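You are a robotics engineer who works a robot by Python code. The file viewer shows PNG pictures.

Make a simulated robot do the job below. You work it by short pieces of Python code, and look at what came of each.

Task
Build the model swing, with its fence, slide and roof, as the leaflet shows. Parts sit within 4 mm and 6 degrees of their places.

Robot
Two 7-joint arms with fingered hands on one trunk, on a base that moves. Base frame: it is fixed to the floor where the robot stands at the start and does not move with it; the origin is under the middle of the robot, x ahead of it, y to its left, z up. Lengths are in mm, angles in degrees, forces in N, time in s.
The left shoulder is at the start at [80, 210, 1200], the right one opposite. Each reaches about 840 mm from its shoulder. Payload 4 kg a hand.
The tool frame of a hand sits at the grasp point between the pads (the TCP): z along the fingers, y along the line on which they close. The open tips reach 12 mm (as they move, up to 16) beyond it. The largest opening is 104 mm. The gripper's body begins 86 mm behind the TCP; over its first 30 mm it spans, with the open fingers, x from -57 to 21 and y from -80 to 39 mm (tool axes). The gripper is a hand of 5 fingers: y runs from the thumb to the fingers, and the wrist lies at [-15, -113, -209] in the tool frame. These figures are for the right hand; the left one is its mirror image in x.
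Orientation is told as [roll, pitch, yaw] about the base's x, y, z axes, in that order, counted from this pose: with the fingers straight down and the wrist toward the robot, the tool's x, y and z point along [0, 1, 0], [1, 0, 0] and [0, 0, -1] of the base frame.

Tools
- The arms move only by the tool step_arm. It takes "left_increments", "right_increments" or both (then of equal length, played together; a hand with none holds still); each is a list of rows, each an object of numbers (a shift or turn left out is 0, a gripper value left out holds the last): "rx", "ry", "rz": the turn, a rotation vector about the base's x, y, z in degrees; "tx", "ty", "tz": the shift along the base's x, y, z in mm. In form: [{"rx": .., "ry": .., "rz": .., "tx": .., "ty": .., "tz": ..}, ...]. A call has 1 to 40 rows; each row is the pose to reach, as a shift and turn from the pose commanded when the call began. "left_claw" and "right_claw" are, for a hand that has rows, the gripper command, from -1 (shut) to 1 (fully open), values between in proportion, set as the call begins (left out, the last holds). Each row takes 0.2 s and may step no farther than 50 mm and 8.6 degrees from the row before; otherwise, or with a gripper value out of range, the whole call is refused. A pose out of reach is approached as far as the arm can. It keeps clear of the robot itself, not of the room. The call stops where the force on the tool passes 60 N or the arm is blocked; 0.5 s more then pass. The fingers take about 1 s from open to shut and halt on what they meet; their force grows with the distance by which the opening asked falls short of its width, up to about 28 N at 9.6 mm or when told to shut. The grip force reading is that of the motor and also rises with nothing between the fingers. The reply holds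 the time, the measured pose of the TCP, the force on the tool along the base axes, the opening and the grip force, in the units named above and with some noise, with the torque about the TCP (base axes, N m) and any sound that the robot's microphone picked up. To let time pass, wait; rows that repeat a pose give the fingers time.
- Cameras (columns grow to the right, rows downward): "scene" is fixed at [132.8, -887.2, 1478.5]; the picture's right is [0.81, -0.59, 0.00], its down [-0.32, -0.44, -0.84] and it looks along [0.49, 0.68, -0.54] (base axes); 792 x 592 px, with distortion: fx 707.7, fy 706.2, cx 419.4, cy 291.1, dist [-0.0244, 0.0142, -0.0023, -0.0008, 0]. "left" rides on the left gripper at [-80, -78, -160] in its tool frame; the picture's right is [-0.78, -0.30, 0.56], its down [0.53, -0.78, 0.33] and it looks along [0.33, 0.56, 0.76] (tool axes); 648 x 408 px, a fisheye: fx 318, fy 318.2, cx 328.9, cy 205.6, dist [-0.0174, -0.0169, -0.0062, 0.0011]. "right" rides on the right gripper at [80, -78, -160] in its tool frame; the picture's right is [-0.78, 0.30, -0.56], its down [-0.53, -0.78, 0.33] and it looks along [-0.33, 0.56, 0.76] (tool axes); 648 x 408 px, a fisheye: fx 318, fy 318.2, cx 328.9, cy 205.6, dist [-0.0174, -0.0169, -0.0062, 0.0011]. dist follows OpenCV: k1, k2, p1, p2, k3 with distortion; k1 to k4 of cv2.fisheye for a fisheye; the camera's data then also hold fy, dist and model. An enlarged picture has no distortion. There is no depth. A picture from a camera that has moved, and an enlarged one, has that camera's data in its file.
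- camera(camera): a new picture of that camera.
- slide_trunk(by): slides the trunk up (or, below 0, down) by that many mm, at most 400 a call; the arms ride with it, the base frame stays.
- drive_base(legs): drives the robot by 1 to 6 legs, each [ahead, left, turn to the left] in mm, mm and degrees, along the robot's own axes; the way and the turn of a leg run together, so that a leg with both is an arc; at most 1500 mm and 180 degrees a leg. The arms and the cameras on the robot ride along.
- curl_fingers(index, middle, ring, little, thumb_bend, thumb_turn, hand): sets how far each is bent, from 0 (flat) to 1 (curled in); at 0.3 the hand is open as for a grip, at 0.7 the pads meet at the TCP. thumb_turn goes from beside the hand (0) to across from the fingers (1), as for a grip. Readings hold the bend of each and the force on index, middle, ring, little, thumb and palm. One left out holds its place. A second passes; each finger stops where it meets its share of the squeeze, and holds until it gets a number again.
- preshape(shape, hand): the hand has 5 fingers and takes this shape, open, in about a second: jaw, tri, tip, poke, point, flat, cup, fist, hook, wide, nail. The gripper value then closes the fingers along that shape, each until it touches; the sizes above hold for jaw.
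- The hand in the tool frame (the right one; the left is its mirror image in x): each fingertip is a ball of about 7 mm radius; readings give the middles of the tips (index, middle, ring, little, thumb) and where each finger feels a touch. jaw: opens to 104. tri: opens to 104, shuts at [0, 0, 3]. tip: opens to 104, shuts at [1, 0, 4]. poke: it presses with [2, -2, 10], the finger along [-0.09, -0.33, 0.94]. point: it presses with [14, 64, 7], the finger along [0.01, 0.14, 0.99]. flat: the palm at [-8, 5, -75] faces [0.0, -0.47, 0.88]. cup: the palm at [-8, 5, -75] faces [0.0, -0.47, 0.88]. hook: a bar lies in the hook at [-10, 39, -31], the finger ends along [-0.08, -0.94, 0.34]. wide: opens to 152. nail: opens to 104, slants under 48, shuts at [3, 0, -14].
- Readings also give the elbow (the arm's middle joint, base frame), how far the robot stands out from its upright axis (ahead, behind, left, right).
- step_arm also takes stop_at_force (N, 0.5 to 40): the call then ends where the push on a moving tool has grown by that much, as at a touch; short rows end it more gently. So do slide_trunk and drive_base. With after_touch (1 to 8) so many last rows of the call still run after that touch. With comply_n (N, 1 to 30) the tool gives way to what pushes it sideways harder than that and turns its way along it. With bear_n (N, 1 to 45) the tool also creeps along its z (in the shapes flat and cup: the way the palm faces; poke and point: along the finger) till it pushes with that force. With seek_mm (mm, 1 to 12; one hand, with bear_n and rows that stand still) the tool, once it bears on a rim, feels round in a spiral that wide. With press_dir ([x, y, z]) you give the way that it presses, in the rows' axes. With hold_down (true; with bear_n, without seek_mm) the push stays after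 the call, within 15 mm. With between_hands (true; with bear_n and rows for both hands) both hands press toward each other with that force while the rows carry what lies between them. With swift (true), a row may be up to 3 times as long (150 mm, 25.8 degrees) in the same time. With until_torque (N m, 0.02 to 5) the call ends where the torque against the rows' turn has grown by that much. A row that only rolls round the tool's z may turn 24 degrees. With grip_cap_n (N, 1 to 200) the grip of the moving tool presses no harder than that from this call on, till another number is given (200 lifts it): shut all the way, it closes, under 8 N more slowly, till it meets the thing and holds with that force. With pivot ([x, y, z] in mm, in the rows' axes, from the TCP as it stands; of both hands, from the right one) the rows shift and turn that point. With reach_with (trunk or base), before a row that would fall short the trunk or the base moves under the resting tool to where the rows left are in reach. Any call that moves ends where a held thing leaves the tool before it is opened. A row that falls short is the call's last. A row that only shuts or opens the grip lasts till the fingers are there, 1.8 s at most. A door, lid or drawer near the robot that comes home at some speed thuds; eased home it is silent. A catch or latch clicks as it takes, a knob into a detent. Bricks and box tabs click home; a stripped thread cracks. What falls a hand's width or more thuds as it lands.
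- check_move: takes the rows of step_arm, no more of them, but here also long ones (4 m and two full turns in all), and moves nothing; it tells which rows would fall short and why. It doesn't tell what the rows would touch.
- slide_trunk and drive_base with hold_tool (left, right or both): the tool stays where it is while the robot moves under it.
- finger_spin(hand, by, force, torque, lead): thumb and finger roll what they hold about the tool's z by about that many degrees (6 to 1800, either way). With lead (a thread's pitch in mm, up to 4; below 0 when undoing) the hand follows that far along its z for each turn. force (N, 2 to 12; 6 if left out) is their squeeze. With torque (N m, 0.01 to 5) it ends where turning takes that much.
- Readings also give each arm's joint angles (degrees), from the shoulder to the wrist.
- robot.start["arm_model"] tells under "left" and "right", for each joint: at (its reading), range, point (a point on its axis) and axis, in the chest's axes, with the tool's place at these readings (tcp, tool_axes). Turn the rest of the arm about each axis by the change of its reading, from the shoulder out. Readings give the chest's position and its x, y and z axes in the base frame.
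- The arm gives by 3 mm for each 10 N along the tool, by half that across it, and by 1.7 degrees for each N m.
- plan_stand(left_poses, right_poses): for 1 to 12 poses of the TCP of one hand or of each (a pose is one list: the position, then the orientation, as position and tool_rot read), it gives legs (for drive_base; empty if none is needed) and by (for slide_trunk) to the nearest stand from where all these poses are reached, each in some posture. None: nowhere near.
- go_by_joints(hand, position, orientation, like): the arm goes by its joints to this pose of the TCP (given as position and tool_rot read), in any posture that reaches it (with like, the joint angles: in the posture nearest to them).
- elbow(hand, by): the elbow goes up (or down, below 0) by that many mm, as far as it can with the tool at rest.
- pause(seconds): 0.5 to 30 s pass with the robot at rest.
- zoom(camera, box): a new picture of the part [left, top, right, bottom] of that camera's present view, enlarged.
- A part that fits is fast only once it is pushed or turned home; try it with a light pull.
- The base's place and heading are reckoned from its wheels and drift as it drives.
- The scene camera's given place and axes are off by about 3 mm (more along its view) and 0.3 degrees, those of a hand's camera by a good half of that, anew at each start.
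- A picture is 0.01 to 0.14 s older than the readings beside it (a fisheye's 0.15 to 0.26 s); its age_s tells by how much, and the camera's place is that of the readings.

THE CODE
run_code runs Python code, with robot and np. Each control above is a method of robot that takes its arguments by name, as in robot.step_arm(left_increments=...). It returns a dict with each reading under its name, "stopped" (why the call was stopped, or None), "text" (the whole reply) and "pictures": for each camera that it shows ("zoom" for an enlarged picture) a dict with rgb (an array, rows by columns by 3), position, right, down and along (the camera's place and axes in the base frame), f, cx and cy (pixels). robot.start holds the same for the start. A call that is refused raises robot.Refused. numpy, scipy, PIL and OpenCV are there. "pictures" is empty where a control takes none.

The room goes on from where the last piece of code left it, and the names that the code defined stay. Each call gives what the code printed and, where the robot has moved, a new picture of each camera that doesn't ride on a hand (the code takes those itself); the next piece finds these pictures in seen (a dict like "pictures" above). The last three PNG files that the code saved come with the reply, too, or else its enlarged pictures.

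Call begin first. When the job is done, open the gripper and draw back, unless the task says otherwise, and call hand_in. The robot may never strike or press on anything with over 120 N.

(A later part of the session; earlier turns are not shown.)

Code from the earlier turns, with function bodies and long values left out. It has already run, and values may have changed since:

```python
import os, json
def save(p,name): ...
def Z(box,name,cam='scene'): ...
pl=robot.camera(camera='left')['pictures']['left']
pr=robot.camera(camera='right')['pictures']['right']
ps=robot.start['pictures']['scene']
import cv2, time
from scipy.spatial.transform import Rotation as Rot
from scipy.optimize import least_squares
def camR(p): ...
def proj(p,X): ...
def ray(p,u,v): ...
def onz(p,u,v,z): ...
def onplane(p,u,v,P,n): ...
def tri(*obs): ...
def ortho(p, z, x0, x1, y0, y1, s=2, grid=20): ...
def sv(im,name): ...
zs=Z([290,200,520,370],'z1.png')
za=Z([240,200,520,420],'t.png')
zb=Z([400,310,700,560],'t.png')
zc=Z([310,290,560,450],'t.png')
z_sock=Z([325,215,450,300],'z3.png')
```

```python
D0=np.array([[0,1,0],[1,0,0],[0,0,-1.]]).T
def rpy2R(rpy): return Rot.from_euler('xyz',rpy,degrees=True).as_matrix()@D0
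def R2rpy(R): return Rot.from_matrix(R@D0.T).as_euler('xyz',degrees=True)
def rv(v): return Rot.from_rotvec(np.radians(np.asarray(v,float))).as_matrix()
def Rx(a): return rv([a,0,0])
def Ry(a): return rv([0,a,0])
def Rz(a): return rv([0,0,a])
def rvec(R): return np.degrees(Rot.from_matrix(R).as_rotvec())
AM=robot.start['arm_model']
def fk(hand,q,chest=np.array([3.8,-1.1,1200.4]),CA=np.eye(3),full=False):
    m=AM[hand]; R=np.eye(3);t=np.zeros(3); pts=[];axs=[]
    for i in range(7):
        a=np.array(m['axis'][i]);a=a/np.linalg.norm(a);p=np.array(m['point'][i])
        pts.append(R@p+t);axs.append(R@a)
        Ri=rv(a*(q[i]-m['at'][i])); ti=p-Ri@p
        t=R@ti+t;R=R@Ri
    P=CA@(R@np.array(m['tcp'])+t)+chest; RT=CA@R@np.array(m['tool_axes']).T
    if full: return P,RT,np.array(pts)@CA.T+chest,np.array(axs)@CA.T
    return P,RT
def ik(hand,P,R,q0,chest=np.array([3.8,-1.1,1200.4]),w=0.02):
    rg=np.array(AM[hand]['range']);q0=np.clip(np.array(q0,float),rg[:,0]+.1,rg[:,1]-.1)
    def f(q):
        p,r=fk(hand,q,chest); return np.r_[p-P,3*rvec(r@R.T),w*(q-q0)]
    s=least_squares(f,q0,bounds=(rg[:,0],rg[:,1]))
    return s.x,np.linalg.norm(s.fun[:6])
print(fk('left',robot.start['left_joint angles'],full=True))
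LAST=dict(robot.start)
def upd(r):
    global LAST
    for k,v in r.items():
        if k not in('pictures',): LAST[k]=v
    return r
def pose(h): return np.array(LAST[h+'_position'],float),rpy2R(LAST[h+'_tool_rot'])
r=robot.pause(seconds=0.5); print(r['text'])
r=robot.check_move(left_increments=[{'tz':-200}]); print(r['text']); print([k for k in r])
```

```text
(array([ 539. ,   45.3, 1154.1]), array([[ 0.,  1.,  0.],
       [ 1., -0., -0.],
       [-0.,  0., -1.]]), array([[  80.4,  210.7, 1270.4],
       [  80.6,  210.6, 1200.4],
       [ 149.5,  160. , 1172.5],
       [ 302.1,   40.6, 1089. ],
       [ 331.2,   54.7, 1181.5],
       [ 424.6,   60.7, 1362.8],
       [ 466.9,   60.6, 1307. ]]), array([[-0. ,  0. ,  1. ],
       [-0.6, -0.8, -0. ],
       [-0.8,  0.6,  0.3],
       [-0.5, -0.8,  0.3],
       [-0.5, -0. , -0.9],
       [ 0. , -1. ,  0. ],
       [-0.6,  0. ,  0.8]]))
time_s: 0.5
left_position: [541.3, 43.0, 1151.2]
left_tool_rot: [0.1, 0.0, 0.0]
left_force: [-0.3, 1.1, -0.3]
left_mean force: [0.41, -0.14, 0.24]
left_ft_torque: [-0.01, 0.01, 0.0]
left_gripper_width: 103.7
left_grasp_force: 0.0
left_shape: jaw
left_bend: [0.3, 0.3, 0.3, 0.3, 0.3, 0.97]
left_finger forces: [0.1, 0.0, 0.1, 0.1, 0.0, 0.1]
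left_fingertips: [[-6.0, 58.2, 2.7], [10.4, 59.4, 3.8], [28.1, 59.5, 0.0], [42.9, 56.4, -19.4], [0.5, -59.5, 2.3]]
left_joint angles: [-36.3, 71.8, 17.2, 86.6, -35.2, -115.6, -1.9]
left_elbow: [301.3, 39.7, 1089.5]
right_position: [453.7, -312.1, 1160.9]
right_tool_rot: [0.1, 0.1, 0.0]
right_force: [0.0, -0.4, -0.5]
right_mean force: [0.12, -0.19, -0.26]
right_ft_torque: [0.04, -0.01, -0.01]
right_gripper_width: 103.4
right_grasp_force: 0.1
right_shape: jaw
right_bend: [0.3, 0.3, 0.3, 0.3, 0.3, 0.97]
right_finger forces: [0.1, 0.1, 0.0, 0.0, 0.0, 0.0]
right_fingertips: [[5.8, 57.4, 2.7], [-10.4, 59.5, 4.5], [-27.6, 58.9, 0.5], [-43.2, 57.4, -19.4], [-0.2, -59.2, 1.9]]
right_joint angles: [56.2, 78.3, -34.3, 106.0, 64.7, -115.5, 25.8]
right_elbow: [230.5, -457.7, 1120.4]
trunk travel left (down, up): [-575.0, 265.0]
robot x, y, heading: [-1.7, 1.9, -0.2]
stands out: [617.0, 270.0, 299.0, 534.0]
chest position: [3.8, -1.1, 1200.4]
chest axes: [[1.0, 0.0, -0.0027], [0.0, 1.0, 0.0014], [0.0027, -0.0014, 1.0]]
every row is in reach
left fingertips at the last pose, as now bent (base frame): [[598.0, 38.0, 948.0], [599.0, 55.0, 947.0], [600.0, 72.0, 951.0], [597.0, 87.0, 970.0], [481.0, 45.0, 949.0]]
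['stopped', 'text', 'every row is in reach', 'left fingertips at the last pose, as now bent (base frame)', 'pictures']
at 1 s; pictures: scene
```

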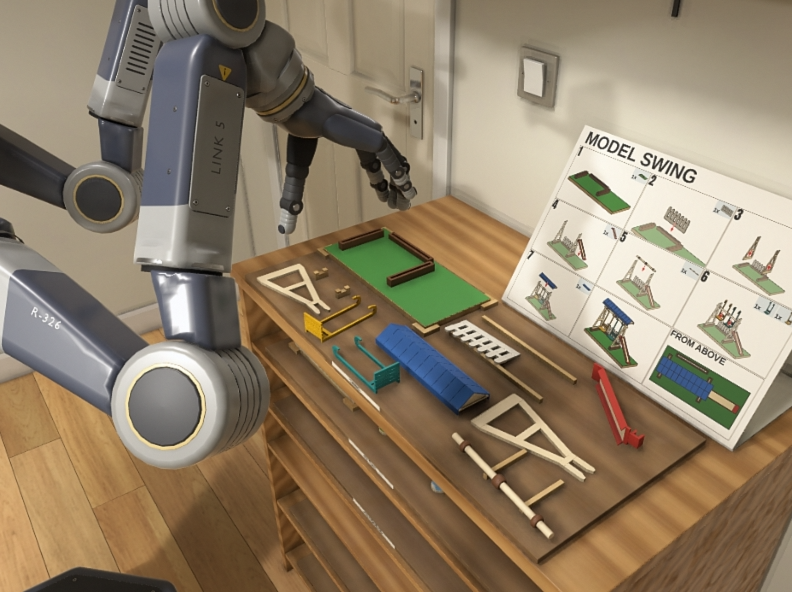

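```python
def brief(r,h=None):
    s='t=%.1f stopped=%s'%(r.get('time_s',-1),r.get('stopped'))
    for k in ([h] if h else ['left','right']):
        s+='\n %s P=%s rot=%s F=%s T=%s w=%s gf=%s q=%s'%(k,r.get(k+'_position'),r.get(k+'_tool_rot'),r.get(k+'_mean force',r.get(k+'_force')),r.get(k+'_ft_torque'),r.get(k+'_gripper_width'),r.get(k+'_grasp_force'),r.get(k+'_joint angles'))
    print(s)
KNOWN=None
def extra(r):
    # print lines of the reply that are not standard readings
    for l in r['text'].split('\n'):
        if not l.startswith(('time_s','left_','right_','trunk travel','robot x','stands out','chest ')): print('  !',l)
def row(t,v): return dict(tx=float(t[0]),ty=float(t[1]),tz=float(t[2]),rx=float(v[0]),ry=float(v[1]),rz=float(v[2]))
def mkrows(dt,dv=(0,0,0),step=25,astep=5,hold=1,ease=True):
    dt=np.asarray(dt,float);dv=np.asarray(dv,float)
    n=max(np.linalg.norm(dt)/step,np.linalg.norm(dv)/astep)
    n=int(np.ceil(n*(1.5 if ease else 1)));n=max(n,1)
    n=min(n,40-hold)
    s=np.arange(1,n+1)/n
    if ease: s=3*s**2-2*s**3
    return [row(dt*a,dv*a) for a in s]+[row(dt,dv)]*hold
def step(h,rows,claw=None,**kw):
    a={h+'_increments':rows}
    if claw is not None: a[h+'_claw']=float(claw)
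    r=upd(robot.step_arm(**a,**kw)); extra(r)
    if r['stopped']: print('STOPPED',r['stopped'])
    return r
def chk(h,P,R):
    p,r0=pose(h); rows=mkrows(np.asarray(P)-p,rvec(R@r0.T),hold=0,ease=False)
    r=robot.check_move(**{h+'_increments':rows}); return r['text']
def move(h,P=None,R=None,step_=30,astep=6,claw=None,hold=2,check=True,**kw):
    p,r0=pose(h)
    if P is None:P=p
    if R is None:R=r0
    rows=mkrows(np.asarray(P,float)-p,rvec(R@r0.T),step_,astep,hold)
    if check:
        t=robot.check_move(**{h+'_increments':rows})['text']
        if not t.startswith('every row is in reach'):
            print(t); raise Exception('unreachable')
    r=step(h,rows,claw,**kw)
    p,r0=pose(h); e=np.linalg.norm(p-P); ea=np.linalg.norm(rvec(R@r0.T))
    if e>2 or ea>1: print('  pose error',p-P,rvec(r0@R.T))
    return r
def rel(h,dt=(0,0,0),dv=(0,0,0),step_=10,astep=4,claw=None,hold=2,ease=False,**kw):
    return step(h,mkrows(dt,dv,step_,astep,hold,ease),claw,**kw)
def cam(c,name=None):
    r=robot.camera(camera=c); upd(r); p=r['pictures'][c]
    if name: save(p,name)
    return p
def ZP(c,X,half,name=None):
    # zoom around world point X; half = half size in px of the plain picture
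    p=cam(c); u,v=proj(p,X)[0]; H,W=p['rgb'].shape[:2]
    box=[max(0,u-half),max(0,v-half*0.75 if c=='scene' else v-half),min(W,u+half),min(H,v+half*0.75 if c=='scene' else v+half)]
    r=robot.zoom(camera=c,box=[float(b) for b in box]); z=r['pictures']['zoom']
    if name: save(z,name)
    return z
for sh in ['tri','tip','nail']:
    r=upd(robot.preshape(shape=sh,hand='left')); print(sh,r['left_fingertips'],r['left_bend'],r['left_gripper_width'])
    for c in (0,-0.5,-1):
        r=rel('left',claw=c,hold=4); print('  ',c,r['left_fingertips'],r['left_bend'],r['left_gripper_width'])
    if sh!='nail':
        rel('left',claw=-0.4,hold=4)
        Z([235,60,445,245],sh+'.png')
print(r['text'])
```

```text
tri [[-9.6, 57.7, 3.4], [8.7, 59.4, 4.1], [24.9, -6.8, -53.4], [35.8, -9.6, -57.0], [0.5, -59.5, 2.3]] [0.31, 0.3, 0.94, 0.93, 0.3, 0.97] 101.9
  ! left joints allow a turn about the tool's z of: [70.0, -90.0]
   0 [[-8.7, 32.9, 3.7], [8.3, 32.8, 3.5], [26.0, -6.3, -54.8], [35.6, -7.8, -61.7], [0.8, -33.3, 2.3]] [0.5, 0.5, 0.95, 0.96, 0.5, 1.0] 50.8
  ! left joints allow a turn about the tool's z of: [70.0, -90.0]
   -0.5 [[-9.1, 19.5, 3.3], [9.1, 19.8, 4.1], [25.5, -7.9, -55.9], [37.3, -7.6, -61.4], [-0.4, -20.9, 2.9]] [0.6, 0.6, 0.95, 0.96, 0.61, 1.0] 25.0
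  ! left joints allow a turn about the tool's z of: [70.0, -90.0]
   -1 [[-5.5, 1.8, 2.3], [10.2, -7.8, -3.0], [25.1, -7.7, -64.7], [36.6, -7.1, -68.7], [2.5, 10.6, -2.4]] [0.72, 0.75, 1.0, 1.0, 0.71, 1.0] 0.0
  ! left joints allow a turn about the tool's z of: [70.0, -90.0]
tip [[-0.3, 58.4, 2.4], [8.7, -4.0, -43.4], [24.7, -6.9, -55.7], [36.2, -7.8, -61.9], [-0.1, -59.5, 2.4]] [0.31, 0.91, 0.95, 0.96, 0.35, 0.98] 91.2
  ! left joints allow a turn about the tool's z of: [70.0, -90.0]
   0 [[0.5, 32.8, 4.2], [9.4, -4.1, -47.3], [25.2, -6.7, -55.7], [36.2, -7.8, -61.9], [0.8, -33.9, 2.9]] [0.49, 0.93, 0.95, 0.96, 0.5, 1.0] 51.1
  ! left joints allow a turn about the tool's z of: [70.0, -90.0]
   -0.5 [[-0.7, 20.9, 4.1], [9.4, -4.1, -47.3], [25.2, -6.7, -55.7], [36.2, -7.8, -61.9], [0.2, -20.4, 3.4]] [0.6, 0.93, 0.95, 0.96, 0.62, 1.0] 23.8
  ! left joints allow a turn about the tool's z of: [70.0, -90.0]
   -1 [[-3.2, 2.2, 4.2], [9.3, -3.0, -55.9], [25.0, -6.4, -61.8], [35.9, -7.2, -67.7], [2.8, -5.7, 3.7]] [0.7, 0.98, 1.0, 1.0, 0.7, 1.0] 0.0
  ! left joints allow a turn about the tool's z of: [70.0, -90.0]
nail [[0.0, 55.9, 3.1], [7.9, -4.2, -48.1], [24.7, -7.6, -55.2], [35.7, -8.7, -62.4], [0.0, -58.9, 2.6]] [0.31, 0.93, 0.95, 0.96, 0.3, 0.98] 101.6
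  ! left joints allow a turn about the tool's z of: [70.0, -90.0]
   0 [[0.2, 32.6, -10.7], [8.1, -3.2, -46.8], [24.7, -7.6, -55.2], [35.7, -8.7, -62.4], [0.4, -34.0, -12.5]] [0.56, 0.93, 0.95, 0.96, 0.38, 1.0] 52.6
  ! left joints allow a turn about the tool's z of: [70.0, -90.0]
   -0.5 [[-2.6, 20.3, -14.4], [9.3, -4.0, -46.2], [25.1, -7.0, -55.3], [36.4, -8.8, -61.7], [-1.5, -20.1, -15.4]] [0.71, 0.93, 0.95, 0.96, 0.5, 1.0] 26.2
  ! left joints allow a turn about the tool's z of: [70.0, -90.0]
   -1 [[-4.5, 2.7, -14.0], [7.8, -3.6, -53.4], [24.9, -6.7, -62.2], [36.2, -7.0, -68.2], [-1.8, -6.2, -15.5]] [0.77, 0.98, 1.0, 1.0, 0.52, 1.0] 0.1
time_s: 27.8
left_position: [540.2, 44.6, 1150.0]
left_tool_rot: [0.1, 0.0, 0.0]
left_force: [-0.5, 0.3, -0.3]
left_mean force: [-0.17, -0.07, 0.0]
left_ft_torque: [-0.02, -0.04, -0.03]
left_gripper_width: 0.1
left_grasp_force: 28.3
left_shape: nail
left_bend: [0.77, 0.98, 1.0, 1.0, 0.52, 1.0]
left_finger forces: [0.0, 0.1, 0.0, 0.0, 0.1, 0.1]
left_fingertips: [[-4.5, 2.7, -14.0], [7.8, -3.6, -53.4], [24.9, -6.7, -62.2], [36.2, -7.0, -68.2], [-1.8, -6.2, -15.5]]
left_joint angles: [-36.2, 71.7, 17.2, 87.0, -35.2, -115.8, -2.0]
left_elbow: [303.5, 40.7, 1085.8]
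right_position: [453.8, -312.0, 1161.0]
right_tool_rot: [0.1, 0.1, 0.0]
right_force: [-0.1, 0.4, -0.6]
right_mean force: [-0.08, 0.19, -0.1]
right_ft_torque: [0.01, 0.0, 0.02]
right_gripper_width: 103.4
right_grasp_force: 0.0
right_shape: jaw
right_bend: [0.3, 0.3, 0.3, 0.3, 0.3, 0.97]
right_finger forces: [0.0, 0.0, 0.1, 0.0, 0.0, 0.0]
right_fingertips: [[5.8, 57.4, 2.7], [-10.4, 59.5, 4.5], [-27.6, 58.9, 0.5], [-43.2, 57.4, -19.4], [-0.2, -59.2, 1.9]]
right_joint angles: [56.2, 78.3, -34.3, 106.0, 64.7, -115.5, 25.8]
right_elbow: [230.5, -457.7, 1120.4]
left joints allow a turn about the tool's z of: [70.0, -90.0]
trunk travel left (down, up): [-575.0, 265.0]
robot x, y, heading: [-1.7, 1.9, -0.2]
stands out: [589.0, 270.0, 299.0, 534.0]
chest position: [3.8, -1.1, 1200.4]
chest axes: [[1.0, 0.0, -0.0027], [0.0, 1.0, 0.0014], [0.0027, -0.0014, 1.0]]
at 28 s; pictures: scene, tri.png, tip.png
```

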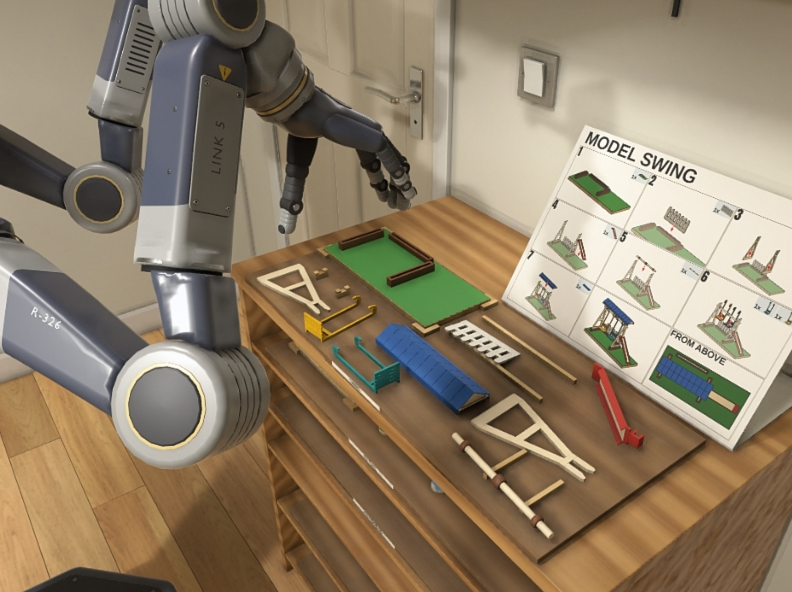

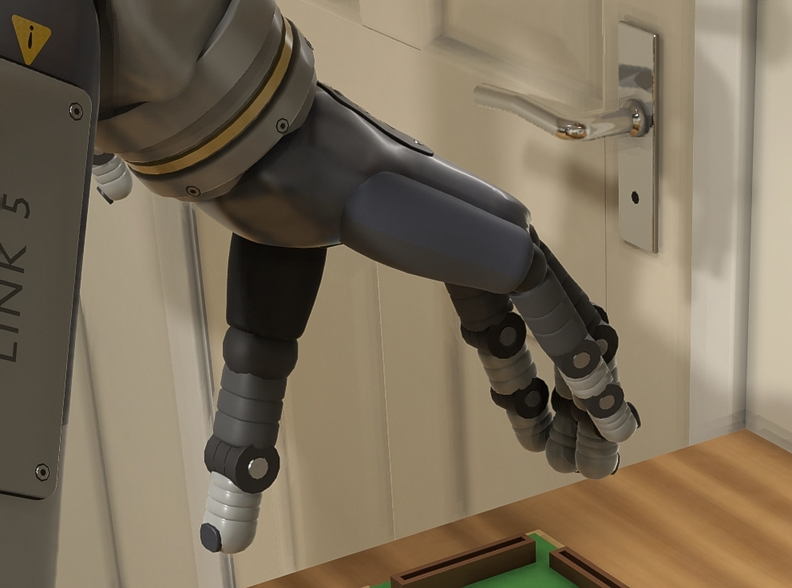

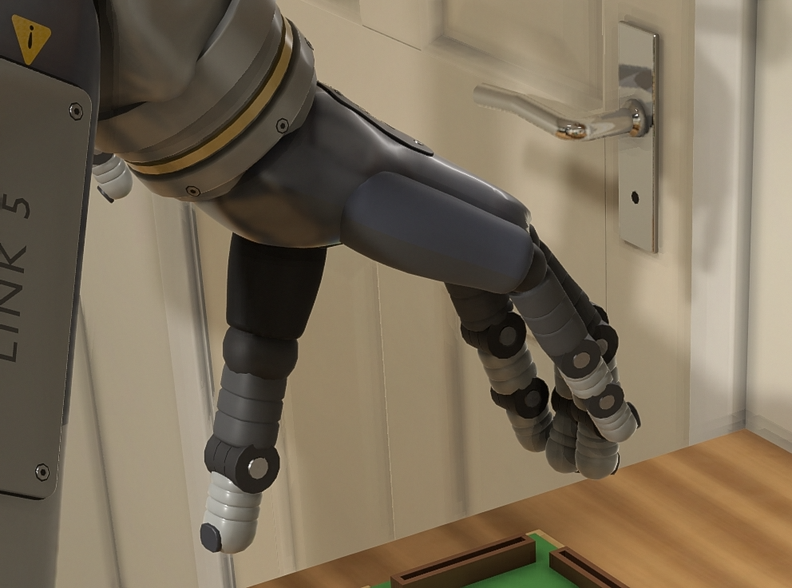

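```python
def extra(r):
    for l in r['text'].split('\n'):
        if not l.startswith(('time_s','left_','right_','trunk travel','robot x','stands out','chest ','left joints allow','right joints allow')): print('  !',l)
r=upd(robot.preshape(shape='tri',hand='left'))
r=move('left',[640,150,1030],D0); brief(r,'left')
p=cam('left','l.png')
VL=[]
VL.append(ZP('left',[700,0,880],110,'z1.png'))
VL.append(ZP('left',[540,0,870],100,'z2.png'))
```

```text
pose error [0.7 0.5 2.1] [0.1 0.  0. ]
t=33.8 stopped=None
 left P=[640.7, 150.5, 1032.1] rot=[0.1, 0.0, 0.0] F=[0.1, 0.28, 0.24] T=[0.0, -0.01, -0.05] w=99.9 gf=0.0 q=[-26.6, 63.3, 35.3, 76.1, -29.5, -91.1, -14.3]
at 34 s; pictures: scene, l.png, z1.png, z2.png
```

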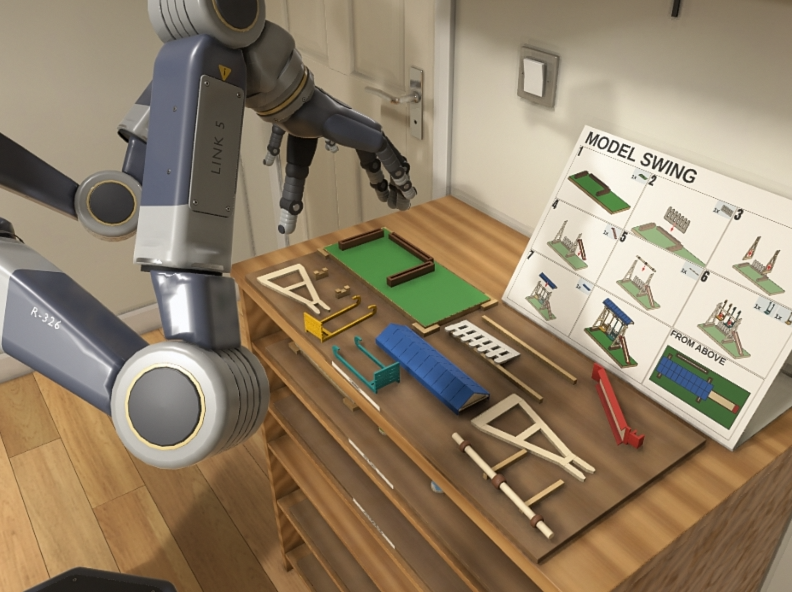

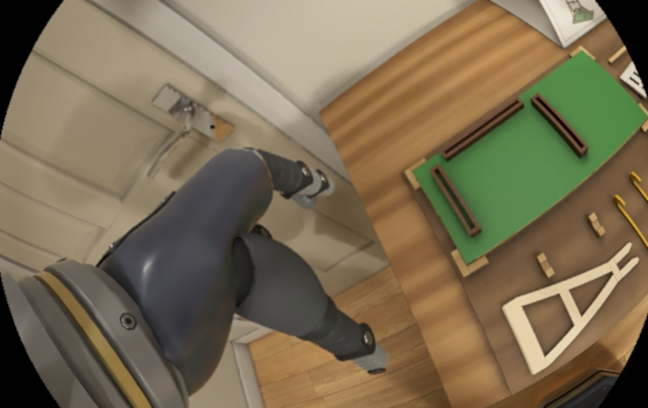

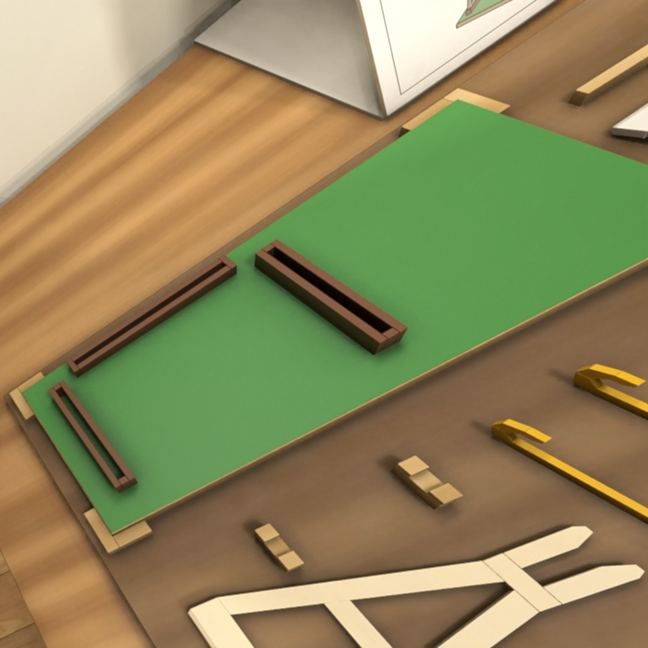

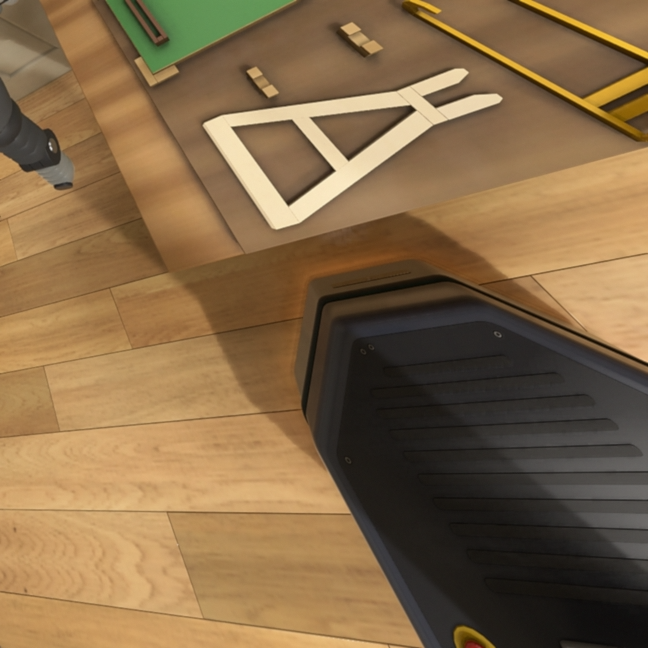

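```python
pL1=p
print('dresser far-left corner',tri((ps,446,196),(pL1,319,112),(pl,301,146)))
print('handle tip',tri((ps,366,90),(pL1,151,175)))
print('leaflet TL',tri((ps,585,125),(pr,306,-5)))
print('leaflet BL',tri((ps,502,300),(pr,245,104),(pl,487,92)))
print('leaflet BR',onz(ps,733,450,860))
print('leaflet TR (right cam)',[onplane(pr,489,122,[790,0,860],[np.cos(a),0,-np.sin(a)]) for a in (0.3,0.4,0.5)])
print('leaflet TL (scene)',[onplane(ps,585,125,[790,0,860],[np.cos(a),0,-np.sin(a)]) for a in (0.3,0.4,0.5)])
print('front left corner',onz(pL1,510,393,858))
sv(ortho(VL[0],889,640,780,-100,100,4.5,10),'o1.png')
sv(ortho(VL[1],869,485,625,-100,100,4.5,10),'o2.png')
```

```text
dresser far-left corner (array([972.6, 173.5, 856.4]), array([4.3, 3.1, 1.5]))
handle tip (array([ 937. ,  420.1, 1021.8]), array([0.4, 0.4]))
leaflet TL (array([ 981.6, -150.7, 1066.7]), array([29.7, 29.7]))
leaflet BL (array([ 799.5, -194.9,  857.7]), array([2.7, 2.7, 3. ]))
leaflet BR [ 798.3 -614.1  860. ]
leaflet TR (right cam) [array([ 876.8, -555.9, 1140.6]), array([ 904.4, -573.7, 1130.6]), array([ 932.3, -591.8, 1120.5])]
leaflet TL (scene) [array([ 878.3, -250.9, 1145.4]), array([ 905.5, -227.7, 1133.2]), array([ 932.6, -204.6, 1121.1])]
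front left corner [493.2 107.2 858. ]
at 34 s; pictures: o1.png, o2.png
```

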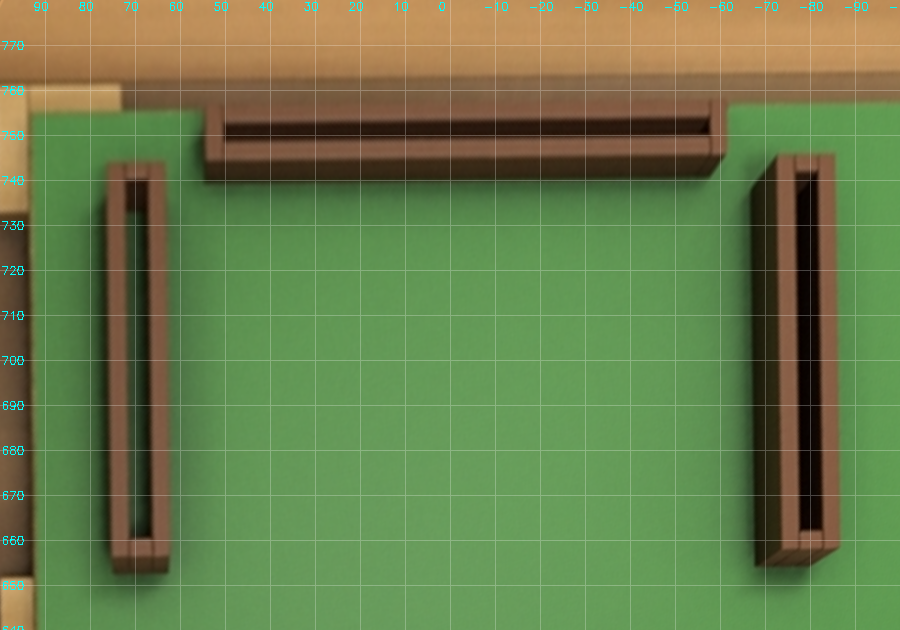

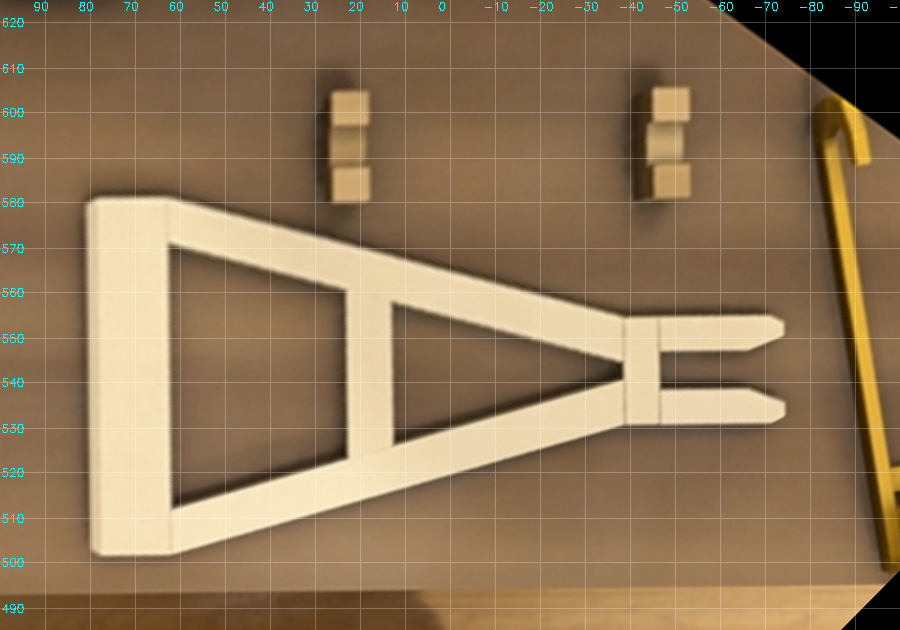

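```python
print(robot.plan_stand(left_poses=[[755,-4,915,0,0,0],[701,-80,1009,-90,0,0],[701,70,1009,-90,0,0],[542,-55,874,0,0,0]],right_poses=[[615,-525,874,0,0,0],[745,-480,890,0,0,-30],[690,-278,875,0,0,90],[520,-220,875,0,0,0]])['text'])
r=upd(robot.slide_trunk(by=80)); brief(r); extra(r)
r=upd(robot.drive_base(legs=[[90,0,0]])); brief(r); extra(r)
print(r['robot x, y, heading'],r['chest position'],r['chest axes'],r['stands out'])
p=cam('left','l.png');p=cam('right','r.png')
```

```text
legs: [[150.0, -75.0, 0.0]]
by: -100.0
t=35.3 stopped=None
 left P=[639.9, 149.7, 1111.6] rot=[0.1, 0.0, 0.0] F=[-0.1, -0.1, 0.3] T=[0.02, 0.0, -0.01] w=99.9 gf=0.0 q=[-26.5, 63.4, 35.2, 76.2, -29.5, -91.3, -14.3]
 right P=[452.9, -311.6, 1240.9] rot=[0.1, 0.2, 0.0] F=[0.1, -0.4, 0.7] T=[0.01, 0.03, 0.01] w=103.4 gf=0.0 q=[56.1, 78.4, -34.3, 105.9, 64.7, -115.5, 25.8]
t=37.1 stopped=None
 left P=[731.6, 150.4, 1112.1] rot=[0.1, 0.0, 0.0] F=[-0.1, 0.3, 0.3] T=[-0.01, 0.0, -0.02] w=99.9 gf=0.0 q=[-26.6, 63.4, 35.2, 76.4, -29.5, -91.5, -14.4]
 right P=[543.0, -311.5, 1240.8] rot=[0.1, 0.2, 0.0] F=[-0.8, 0.4, -0.9] T=[0.04, 0.0, -0.01] w=103.7 gf=0.0 q=[56.2, 78.5, -34.1, 105.9, 64.9, -115.7, 25.8]
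[92.0, 3.9, -0.2] [94.9, -1.3, 1278.3] [[1.0, -0.0004, -0.0034], [0.0004, 1.0, 0.0011], [0.0034, -0.0011, 1.0]] [716.0, 270.0, 295.0, 534.0]
at 37 s; pictures: scene, l.png, r.png
```

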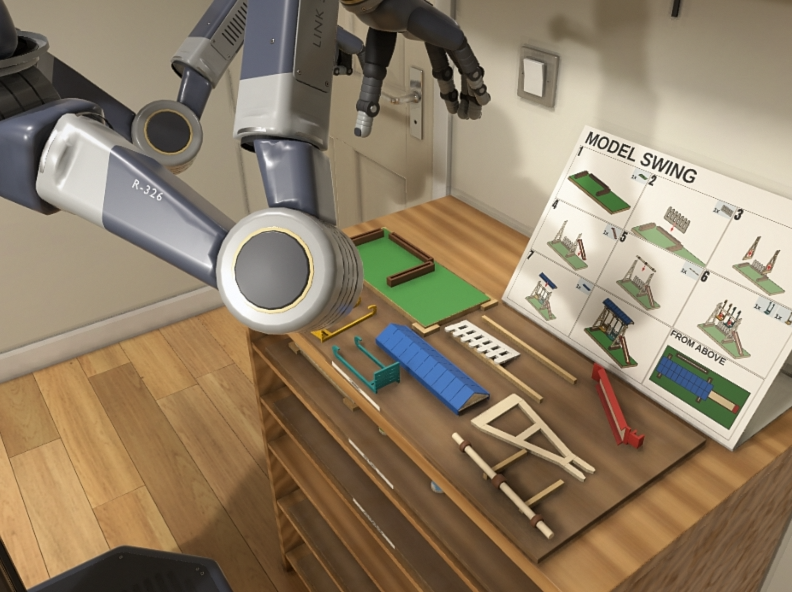

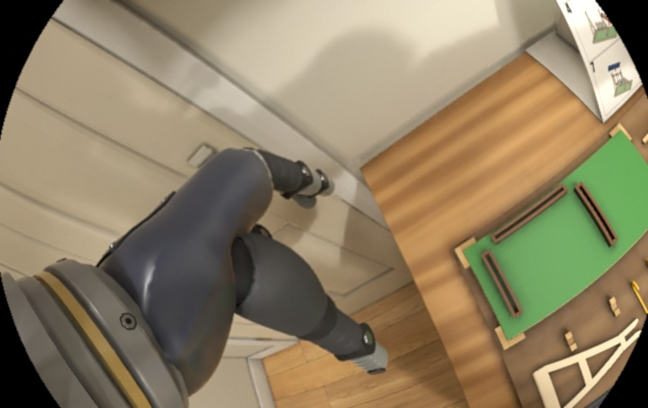

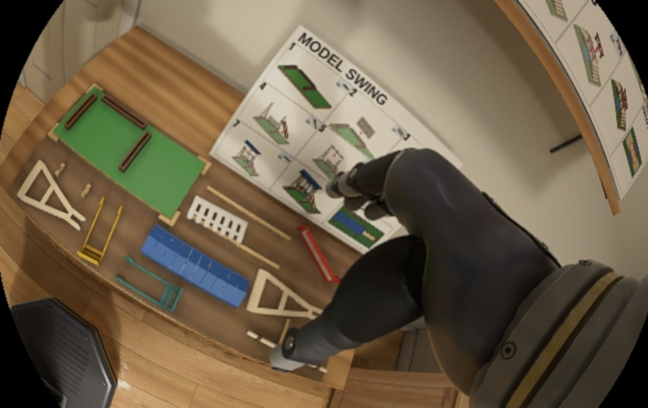

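```python
print('shelf corner',tri((pr,636,158),(p,617,214)))
def ZB(c,pts,name=None,pad=6,minhalf=54):
    # zoom so that the world points are inside; returns picture with the tool pose attached
    p=cam(c); uv=proj(p,pts); H,W=p['rgb'].shape[:2]
    lo=uv.min(0)-pad;hi=uv.max(0)+pad; m=(lo+hi)/2; hf=np.maximum((hi-lo)/2,[minhalf,minhalf*(0.74 if c=='scene' else 1)])
    box=[max(0,m[0]-hf[0]),max(0,m[1]-hf[1]),min(W,m[0]+hf[0]),min(H,m[1]+hf[1])]
    r=robot.zoom(camera=c,box=[float(b) for b in box]); upd(r); z=r['pictures']['zoom']; z['cam']=c
    if c!='scene': z['tool']=pose(c); z['q']=list(LAST[c+'_joint angles'])
    if name: save(z,name)
    return z
SOCKPTS=np.array([[x,y,z] for x in (650,765) for y in (-90,80) for z in (874,889)])
CAL=[]
def sheet(ims,name,cols=3,w=432):
    ims=[cv2.resize(i,(w,int(w*i.shape[0]/i.shape[1])),interpolation=cv2.INTER_AREA) for i in ims]
    h=max(i.shape[0] for i in ims); rows=(len(ims)+cols-1)//cols
    S=np.zeros((rows*h,cols*w,3),np.uint8)
    for k,i in enumerate(ims): S[k//cols*h:k//cols*h+i.shape[0],k%cols*w:k%cols*w+w]=i
    sv(S,name)
for P,rpy in [([690,140,1000],[0,0,0]),([740,90,1000],[0,0,-25]),([650,130,1000],[0,0,30]),([700,150,1030],[-45,0,0]),([720,120,1030],[-90,0,0]),([701,40,1040],[-90,0,0]),([660,100,1020],[-20,-35,0])]:
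    try:
        r=move('left',P,rpy2R(rpy),hold=3)
    except Exception as e:
        print(P,rpy,e);continue
    print(r['left_position'],r['left_tool_rot'],r['left_joint angles'],r['left_elbow'],r['chest position'])
    CAL.append(ZB('left',SOCKPTS))
sheet([c['rgb'] for c in CAL],'sheet.png',4,330)
```

```text
shelf corner (array([ 783.6, -715.7, 1393.7]), array([0.1, 0.1]))
[689.3, 139.9, 999.8] [0.1, 0.0, -0.1] [-33.6, 43.7, 39.4, 85.9, -22.4, -82.4, -11.2] [325.5, 87.6, 1051.3] [94.1, -2.3, 1278.2]
[739.2, 89.0, 998.8] [-0.5, 0.0, -25.0] [-26.5, 53.5, 37.1, 67.0, -10.5, -80.0, -32.7] [373.8, 93.3, 1088.0] [94.3, -2.4, 1277.9]
  pose error [1.5 1.  2.9] [ 0.5  0.3 -0.1]
[651.5, 131.0, 1002.9] [0.6, 0.0, 29.9] [-45.1, 41.8, 39.2, 89.7, -45.9, -87.3, 23.3] [295.4, 67.2, 1044.6] [93.9, -2.5, 1278.0]
[700.9, 149.6, 1030.1] [-44.9, 0.3, 0.0] [-20.8, 49.9, 59.6, 78.8, 12.1, -93.0, -15.1] [374.0, 114.6, 1077.8] [94.2, -1.9, 1278.5]
  pose error [-1.9  1.9 -2. ] [-0.5  0.3  0.2]
[718.1, 121.9, 1028.0] [-90.5, 0.3, 0.2] [-15.1, 50.9, 80.8, 52.9, 36.4, -92.8, -16.0] [387.6, 130.7, 1086.0] [94.3, -1.8, 1277.8]
[700.7, 38.3, 1039.9] [-89.7, 0.0, 0.1] [-33.3, 49.6, 86.0, 64.8, 39.3, -87.5, -13.4] [348.9, 70.2, 1082.3] [94.2, -2.2, 1278.6]
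[659.4, 99.8, 1020.3] [-20.0, -34.9, -0.4] [-71.0, 30.1, 86.7, 106.0, 23.0, -51.1, -37.6] [199.6, 61.9, 1020.5] [93.7, -0.8, 1277.9]
at 58 s; pictures: scene, sheet.png
```

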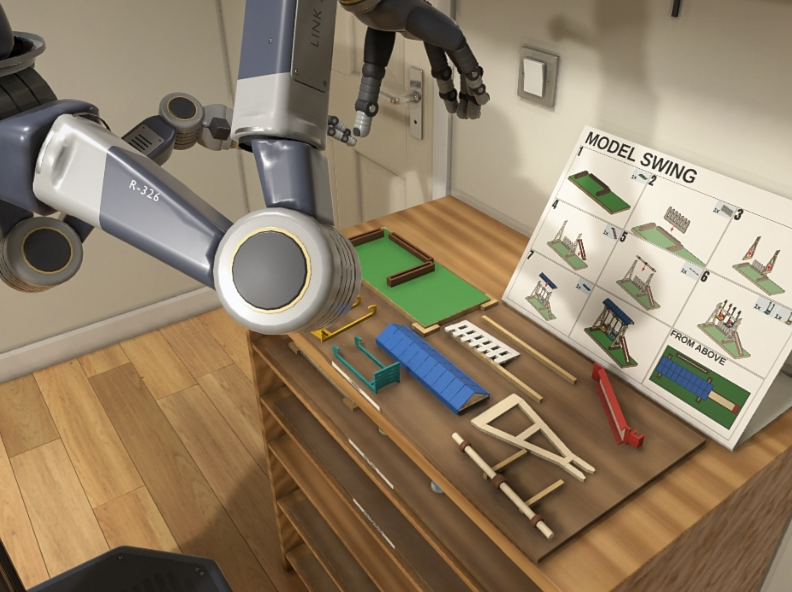

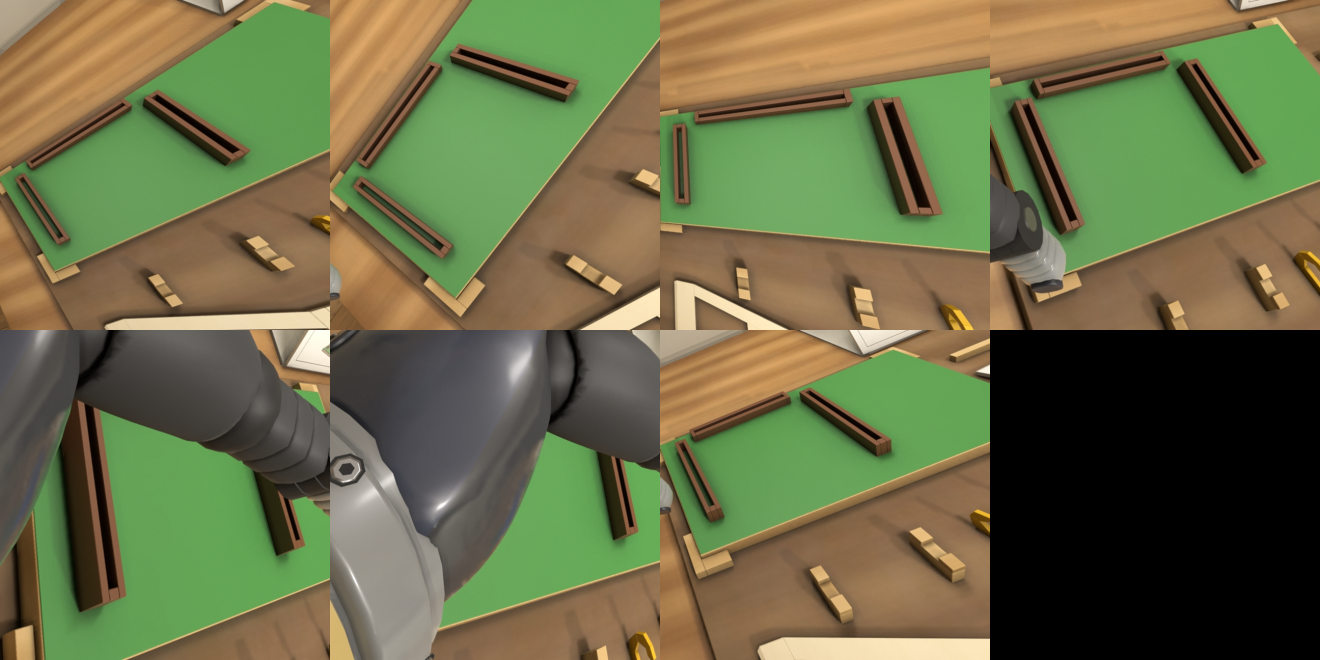

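```python
r=move('left',[600,330,1080],rpy2R([-20,0,0]),hold=1); brief(r,'left')
r=upd(robot.preshape(shape='tri',hand='right'))
CALR=[]
for P,rpy in [([660,-200,1060],[0,0,0]),([690,-150,1000],[0,0,0]),([740,-100,1000],[0,0,25]),([650,-140,1000],[0,0,-30]),([700,-170,1030],[45,0,0]),([660,-120,1020],[20,-35,0]),([700,-120,1000],[15,0,60])]:
    try:
        r=move('right',P,rpy2R(rpy),hold=3)
    except Exception as e:
        print(P,rpy,e);continue
    print(r['right_position'],r['right_tool_rot'],r['right_joint angles'],r['right_elbow'],r['chest position'])
    CALR.append(ZB('right',SOCKPTS))
sheet([c['rgb'] for c in CALR],'sheet.png',4,330)
```

```text
t=61.0 stopped=None
 left P=[600.3, 329.6, 1080.2] rot=[-20.0, -0.4, -0.2] F=[0.7, -0.4, 0.0] T=[0.02, 0.01, -0.01] w=99.9 gf=0.1 q=[-5.5, 59.0, 58.6, 95.2, -9.9, -115.5, -42.6]
[660.6, -201.1, 1061.5] [0.1, 0.1, -0.1] [43.9, 65.1, -67.0, 95.9, 41.7, -84.4, 37.9] [349.7, -410.3, 1147.3] [94.2, -0.0, 1278.6]
  pose error [-2.1  1.  -1. ] [-0.2 -0.   0.1]
[687.9, -149.0, 999.0] [-0.2, 0.0, 0.1] [34.7, 60.7, -71.9, 86.6, 33.4, -76.4, 42.9] [372.1, -371.0, 1127.5] [93.9, -0.1, 1279.6]
[741.4, -99.6, 1000.8] [0.2, -0.3, 25.1] [25.6, 66.7, -68.3, 67.4, 53.2, -62.4, 11.0] [406.4, -343.9, 1150.7] [96.0, -1.0, 1277.8]
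[648.7, -139.7, 999.1] [-0.4, 0.1, -30.1] [25.8, 59.0, -71.7, 90.4, 20.3, -99.9, 76.3] [391.1, -339.4, 1116.2] [95.6, -1.0, 1277.7]
  pose error [ 1.6 -1.7  0.8] [ 0.   0.1 -0.2]
[701.6, -171.7, 1030.8] [45.0, 0.1, -0.2] [47.6, 48.5, -54.4, 77.1, 72.4, -60.4, 19.6] [304.3, -381.6, 1072.0] [93.8, -1.4, 1279.3]
  pose error [0.2 2.3 0.3] [-0.1  0.3  0.5]
[660.2, -117.7, 1020.3] [19.9, -34.7, 0.6] [60.4, 17.3, -71.8, 106.0, 17.9, -36.5, 16.6] [194.6, -290.3, 990.2] [93.7, 0.4, 1278.0]
  pose error [-0.9 -2.  -1.3] [ 0.3 -0.1 -0.3]
[699.1, -122.0, 998.7] [15.1, -0.3, 59.7] [26.4, 70.7, -65.9, 46.9, 95.8, -75.7, -43.0] [414.7, -350.5, 1172.3] [94.2, 0.7, 1278.8]
at 84 s; pictures: scene, sheet.png
```

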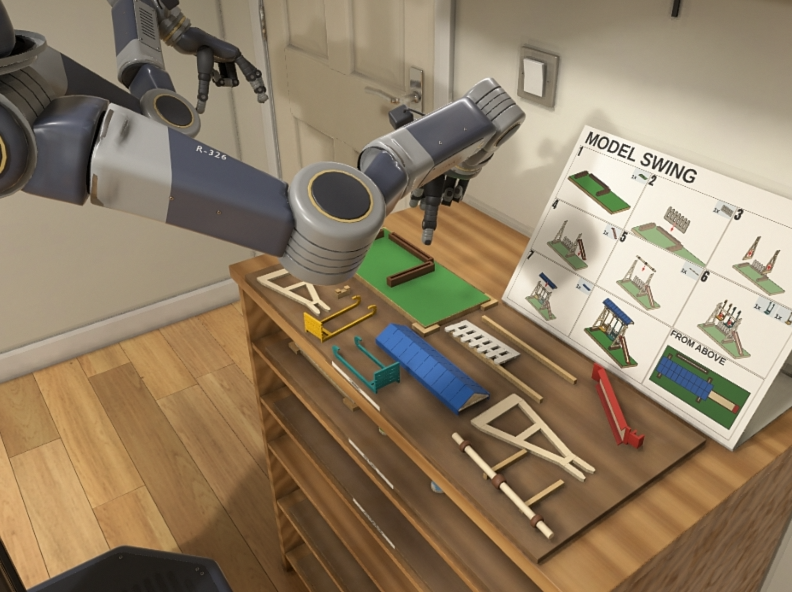

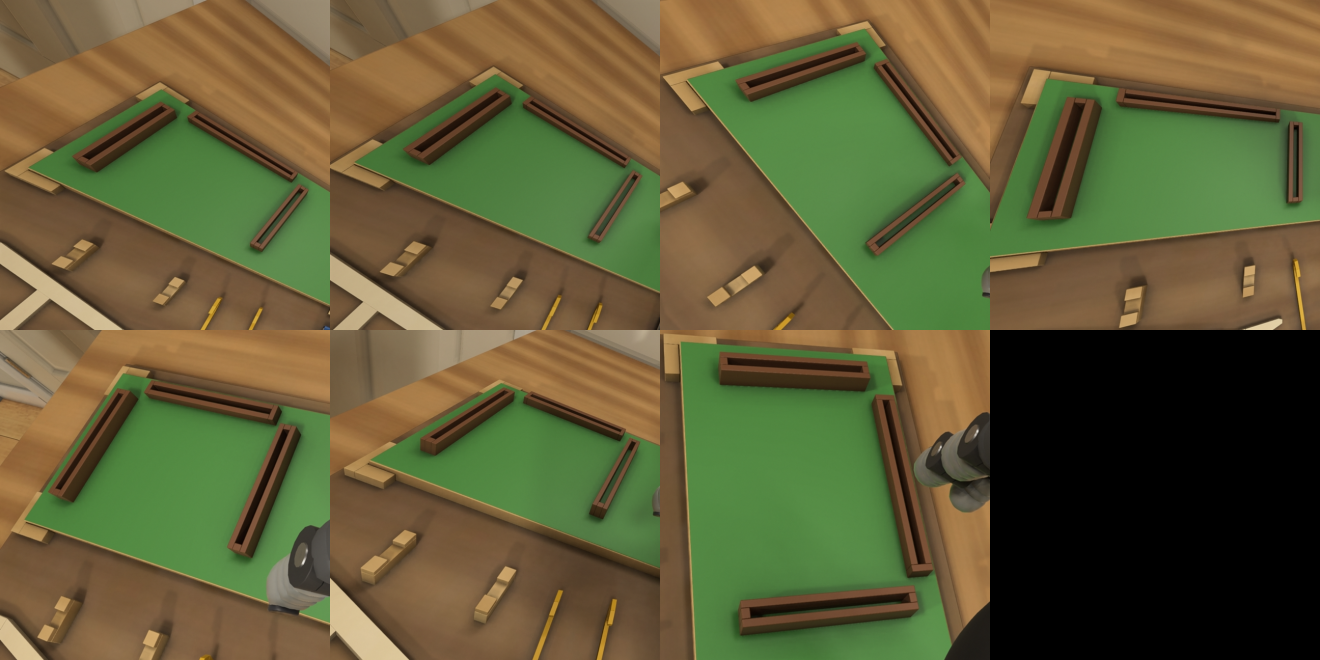

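```python
from scipy.ndimage import map_coordinates, gaussian_filter
def rect(cx,cy,lx,ly,z):
    c=[(cx-lx/2,cy-ly/2,z),(cx+lx/2,cy-ly/2,z),(cx+lx/2,cy+ly/2,z),(cx-lx/2,cy+ly/2,z)]
    return [(c[i],c[(i+1)%4]) for i in range(4)]
DIM0=dict(gap=150,Lo=88,Wo=13,Li=80.5,Wi=5.3,Hs=14,fx=50,fLo=116,fWo=12,fLi=108.5,fWi=4.3,Hf=11,px0=-65,px1=64,py0=-198,py1=98)
def base_segs(d):
    S=[]
    for s in (1,-1):
        S+=rect(0,s*d['gap']/2,d['Lo'],d['Wo'],d['Hs'])+rect(0,s*d['gap']/2,d['Li'],d['Wi'],d['Hs'])
    S+=rect(d['fx'],0,d['fWo'],d['fLo'],d['Hf'])+rect(d['fx'],0,d['fWi'],d['fLi'],d['Hf'])
    S+=[((d['px0'],d['py0']+30,0),(d['px0'],d['py1']-30,0)),((d['px0']+30,d['py0'],0),(d['px1']-30,d['py0'],0)),((d['px1'],d['py0']+30,0),(d['px1'],-100,0))]
    return np.array(S,float)
def xf(T,X): return np.asarray(X,float)@T[1].T+T[0]
def lab(p):
    if 'f32' not in p: p['f32']=gaussian_filter(np.sqrt(p['rgb'].astype(np.float32)+4)*16,(0.8,0.8,0))
    return p['f32']
def samp(im,uv):
    sh=uv.shape[:-1]; uv=uv.reshape(-1,2)
    return np.stack([map_coordinates(im[...,c],[uv[:,1],uv[:,0]],order=1,mode='nearest') for c in range(3)],-1).reshape(sh+(3,))
def seg_samples(p,segs,spacing=8,vis=None):
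    out=[];H,W=p['rgb'].shape[:2]
    for i,(A,B) in enumerate(segs):
        if ((np.array([A,B])-p['position'])@p['along']).min()<20: continue
        a,b=proj(p,[A,B]);L=np.linalg.norm(b-a)
        if L<5: continue
        n=int(min(25,max(1,(L-6)//spacing+1)))
        s=(np.arange(n)+.5)/n; s=(3+s*(L-6))/L
        X=A+np.outer(s,B-A); uv=proj(p,X); t=(b-a)/L
        for k in range(n):
            if 4<uv[k,0]<W-4 and 4<uv[k,1]<H-4: out.append((i,*uv[k],*t,*X[k]))
    out=np.array(out).reshape(-1,8)
    if vis is not None and len(out): out=out[vis(p,out[:,5:8],out[:,0].astype(int))]
    return out
def shift_search(p,segs,rng=25,vis=None):
    S=seg_samples(p,segs,vis=vis); im=lab(p)
    gx=np.gradient(im,axis=1);gy=np.gradient(im,axis=0);H,W=im.shape[:2]
    best=(-1,0,0)
    for du in range(-rng,rng+1):
        for dv in range(-rng,rng+1):
            u=np.clip(np.round(S[:,1]+du).astype(int),0,W-1);v=np.clip(np.round(S[:,2]+dv).astype(int),0,H-1)
            g=np.linalg.norm(gx[v,u]*(-S[:,4:5])+gy[v,u]*S[:,3:4],axis=1)
            sc=np.sqrt(g).sum()
            if sc>best[0]:best=(sc,du,dv)
    return np.array(best[1:],float)
def edge_meas(p,segs,rng=4,shift=(0,0),thr=2.0,vis=None,spacing=8):
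    S=seg_samples(p,segs,spacing,vis); im=lab(p)
    if len(S)==0: return np.zeros((0,4))
    uv=S[:,1:3]+shift;t=S[:,3:5];n=np.stack([-t[:,1],t[:,0]],1)
    ds=np.arange(-rng-1,rng+1.01,0.5)
    pr=sum(samp(im,uv[:,None]+n[:,None]*ds[None,:,None]+t[:,None]*k) for k in(-2,0,2))/3
    g=np.linalg.norm(pr[:,2:]-pr[:,:-2],axis=2);d=ds[1:-1]
    out=[]
    for k in range(len(S)):
        gk=g[k]; m=np.where((gk[1:-1]>=gk[:-2])&(gk[1:-1]>gk[2:])&(gk[1:-1]>thr))[0]+1
        if len(m)==0: continue
        j=m[np.argmax(np.sqrt(gk[m])*np.exp(-0.5*(d[m]/rng)**2))]
        dd=d[j]+0.5*0.5*(gk[j-1]-gk[j+1])/(gk[j-1]-2*gk[j]+gk[j+1]-1e-9)
        out.append((S[k,0],*(uv[k]+n[k]*dd),gk[j]))
    return np.array(out).reshape(-1,4)
def edge_res(p,segs,M):
    if len(M)==0: return np.zeros(0)
    i=M[:,0].astype(int);a=proj(p,segs[i,0]);b=proj(p,segs[i,1]);t=b-a;t/=np.linalg.norm(t,axis=1)[:,None]
    return (M[:,1]-a[:,0])*(-t[:,1])+(M[:,2]-a[:,1])*t[:,0]
def draw(p,segs,col=(255,0,255),im=None,M=None,shift=(0,0)):
    im=np.ascontiguousarray(p['rgb'].copy()) if im is None else im
    for A,B in segs:
        if ((np.array([A,B])-p['position'])@p['along']).min()<20: continue
        a,b=proj(p,[A,B])+shift
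        if np.abs([a,b]).max()<1e4: cv2.line(im,tuple(np.round(a*16).astype(int)),tuple(np.round(b*16).astype(int)),col,1,cv2.LINE_AA,4)
    if M is not None:
        for m in M: cv2.circle(im,(int(round(m[1])),int(round(m[2]))),1,(0,255,255),-1)
    return im
def adj(p,x):
    # x: shift (camera axes) and turn (camera axes, degrees)
    q=dict(p);C=camR(p); q['position']=np.asarray(p['position'])+C.T@x[:3]; C2=rv(x[3:6]).T@C
    q['right'],q['down'],q['along']=C2; return q
zs['cam']='scene';z_sock['cam']='scene'
VIEWS=[CAL[i] for i in (0,1,2,3,6)]+CALR+[zs,z_sock]
for v in VIEWS: lab(v)
TB=(np.array([701.,-5,875]),Rz(0.5))
segs=xf(TB,base_segs(DIM0))
SH=[shift_search(v,segs,22) for v in VIEWS]; print(SH)
sheet([draw(v,segs,shift=s) for v,s in zip(VIEWS,SH)],'sheet.png',5,330)
```

```text
[array([-7., -3.]), array([-1.,  0.]), array([ 5., -5.]), array([-5., -1.]), array([-7.,  1.]), array([-6., -9.]), array([ -3., -10.]), array([-5., -4.]), array([-22.,  -8.]), array([-15.,   5.]), array([-11.,   0.]), array([-12.,   0.]), array([1., 0.]), array([1., 0.])]
at 84 s; pictures: sheet.png
```

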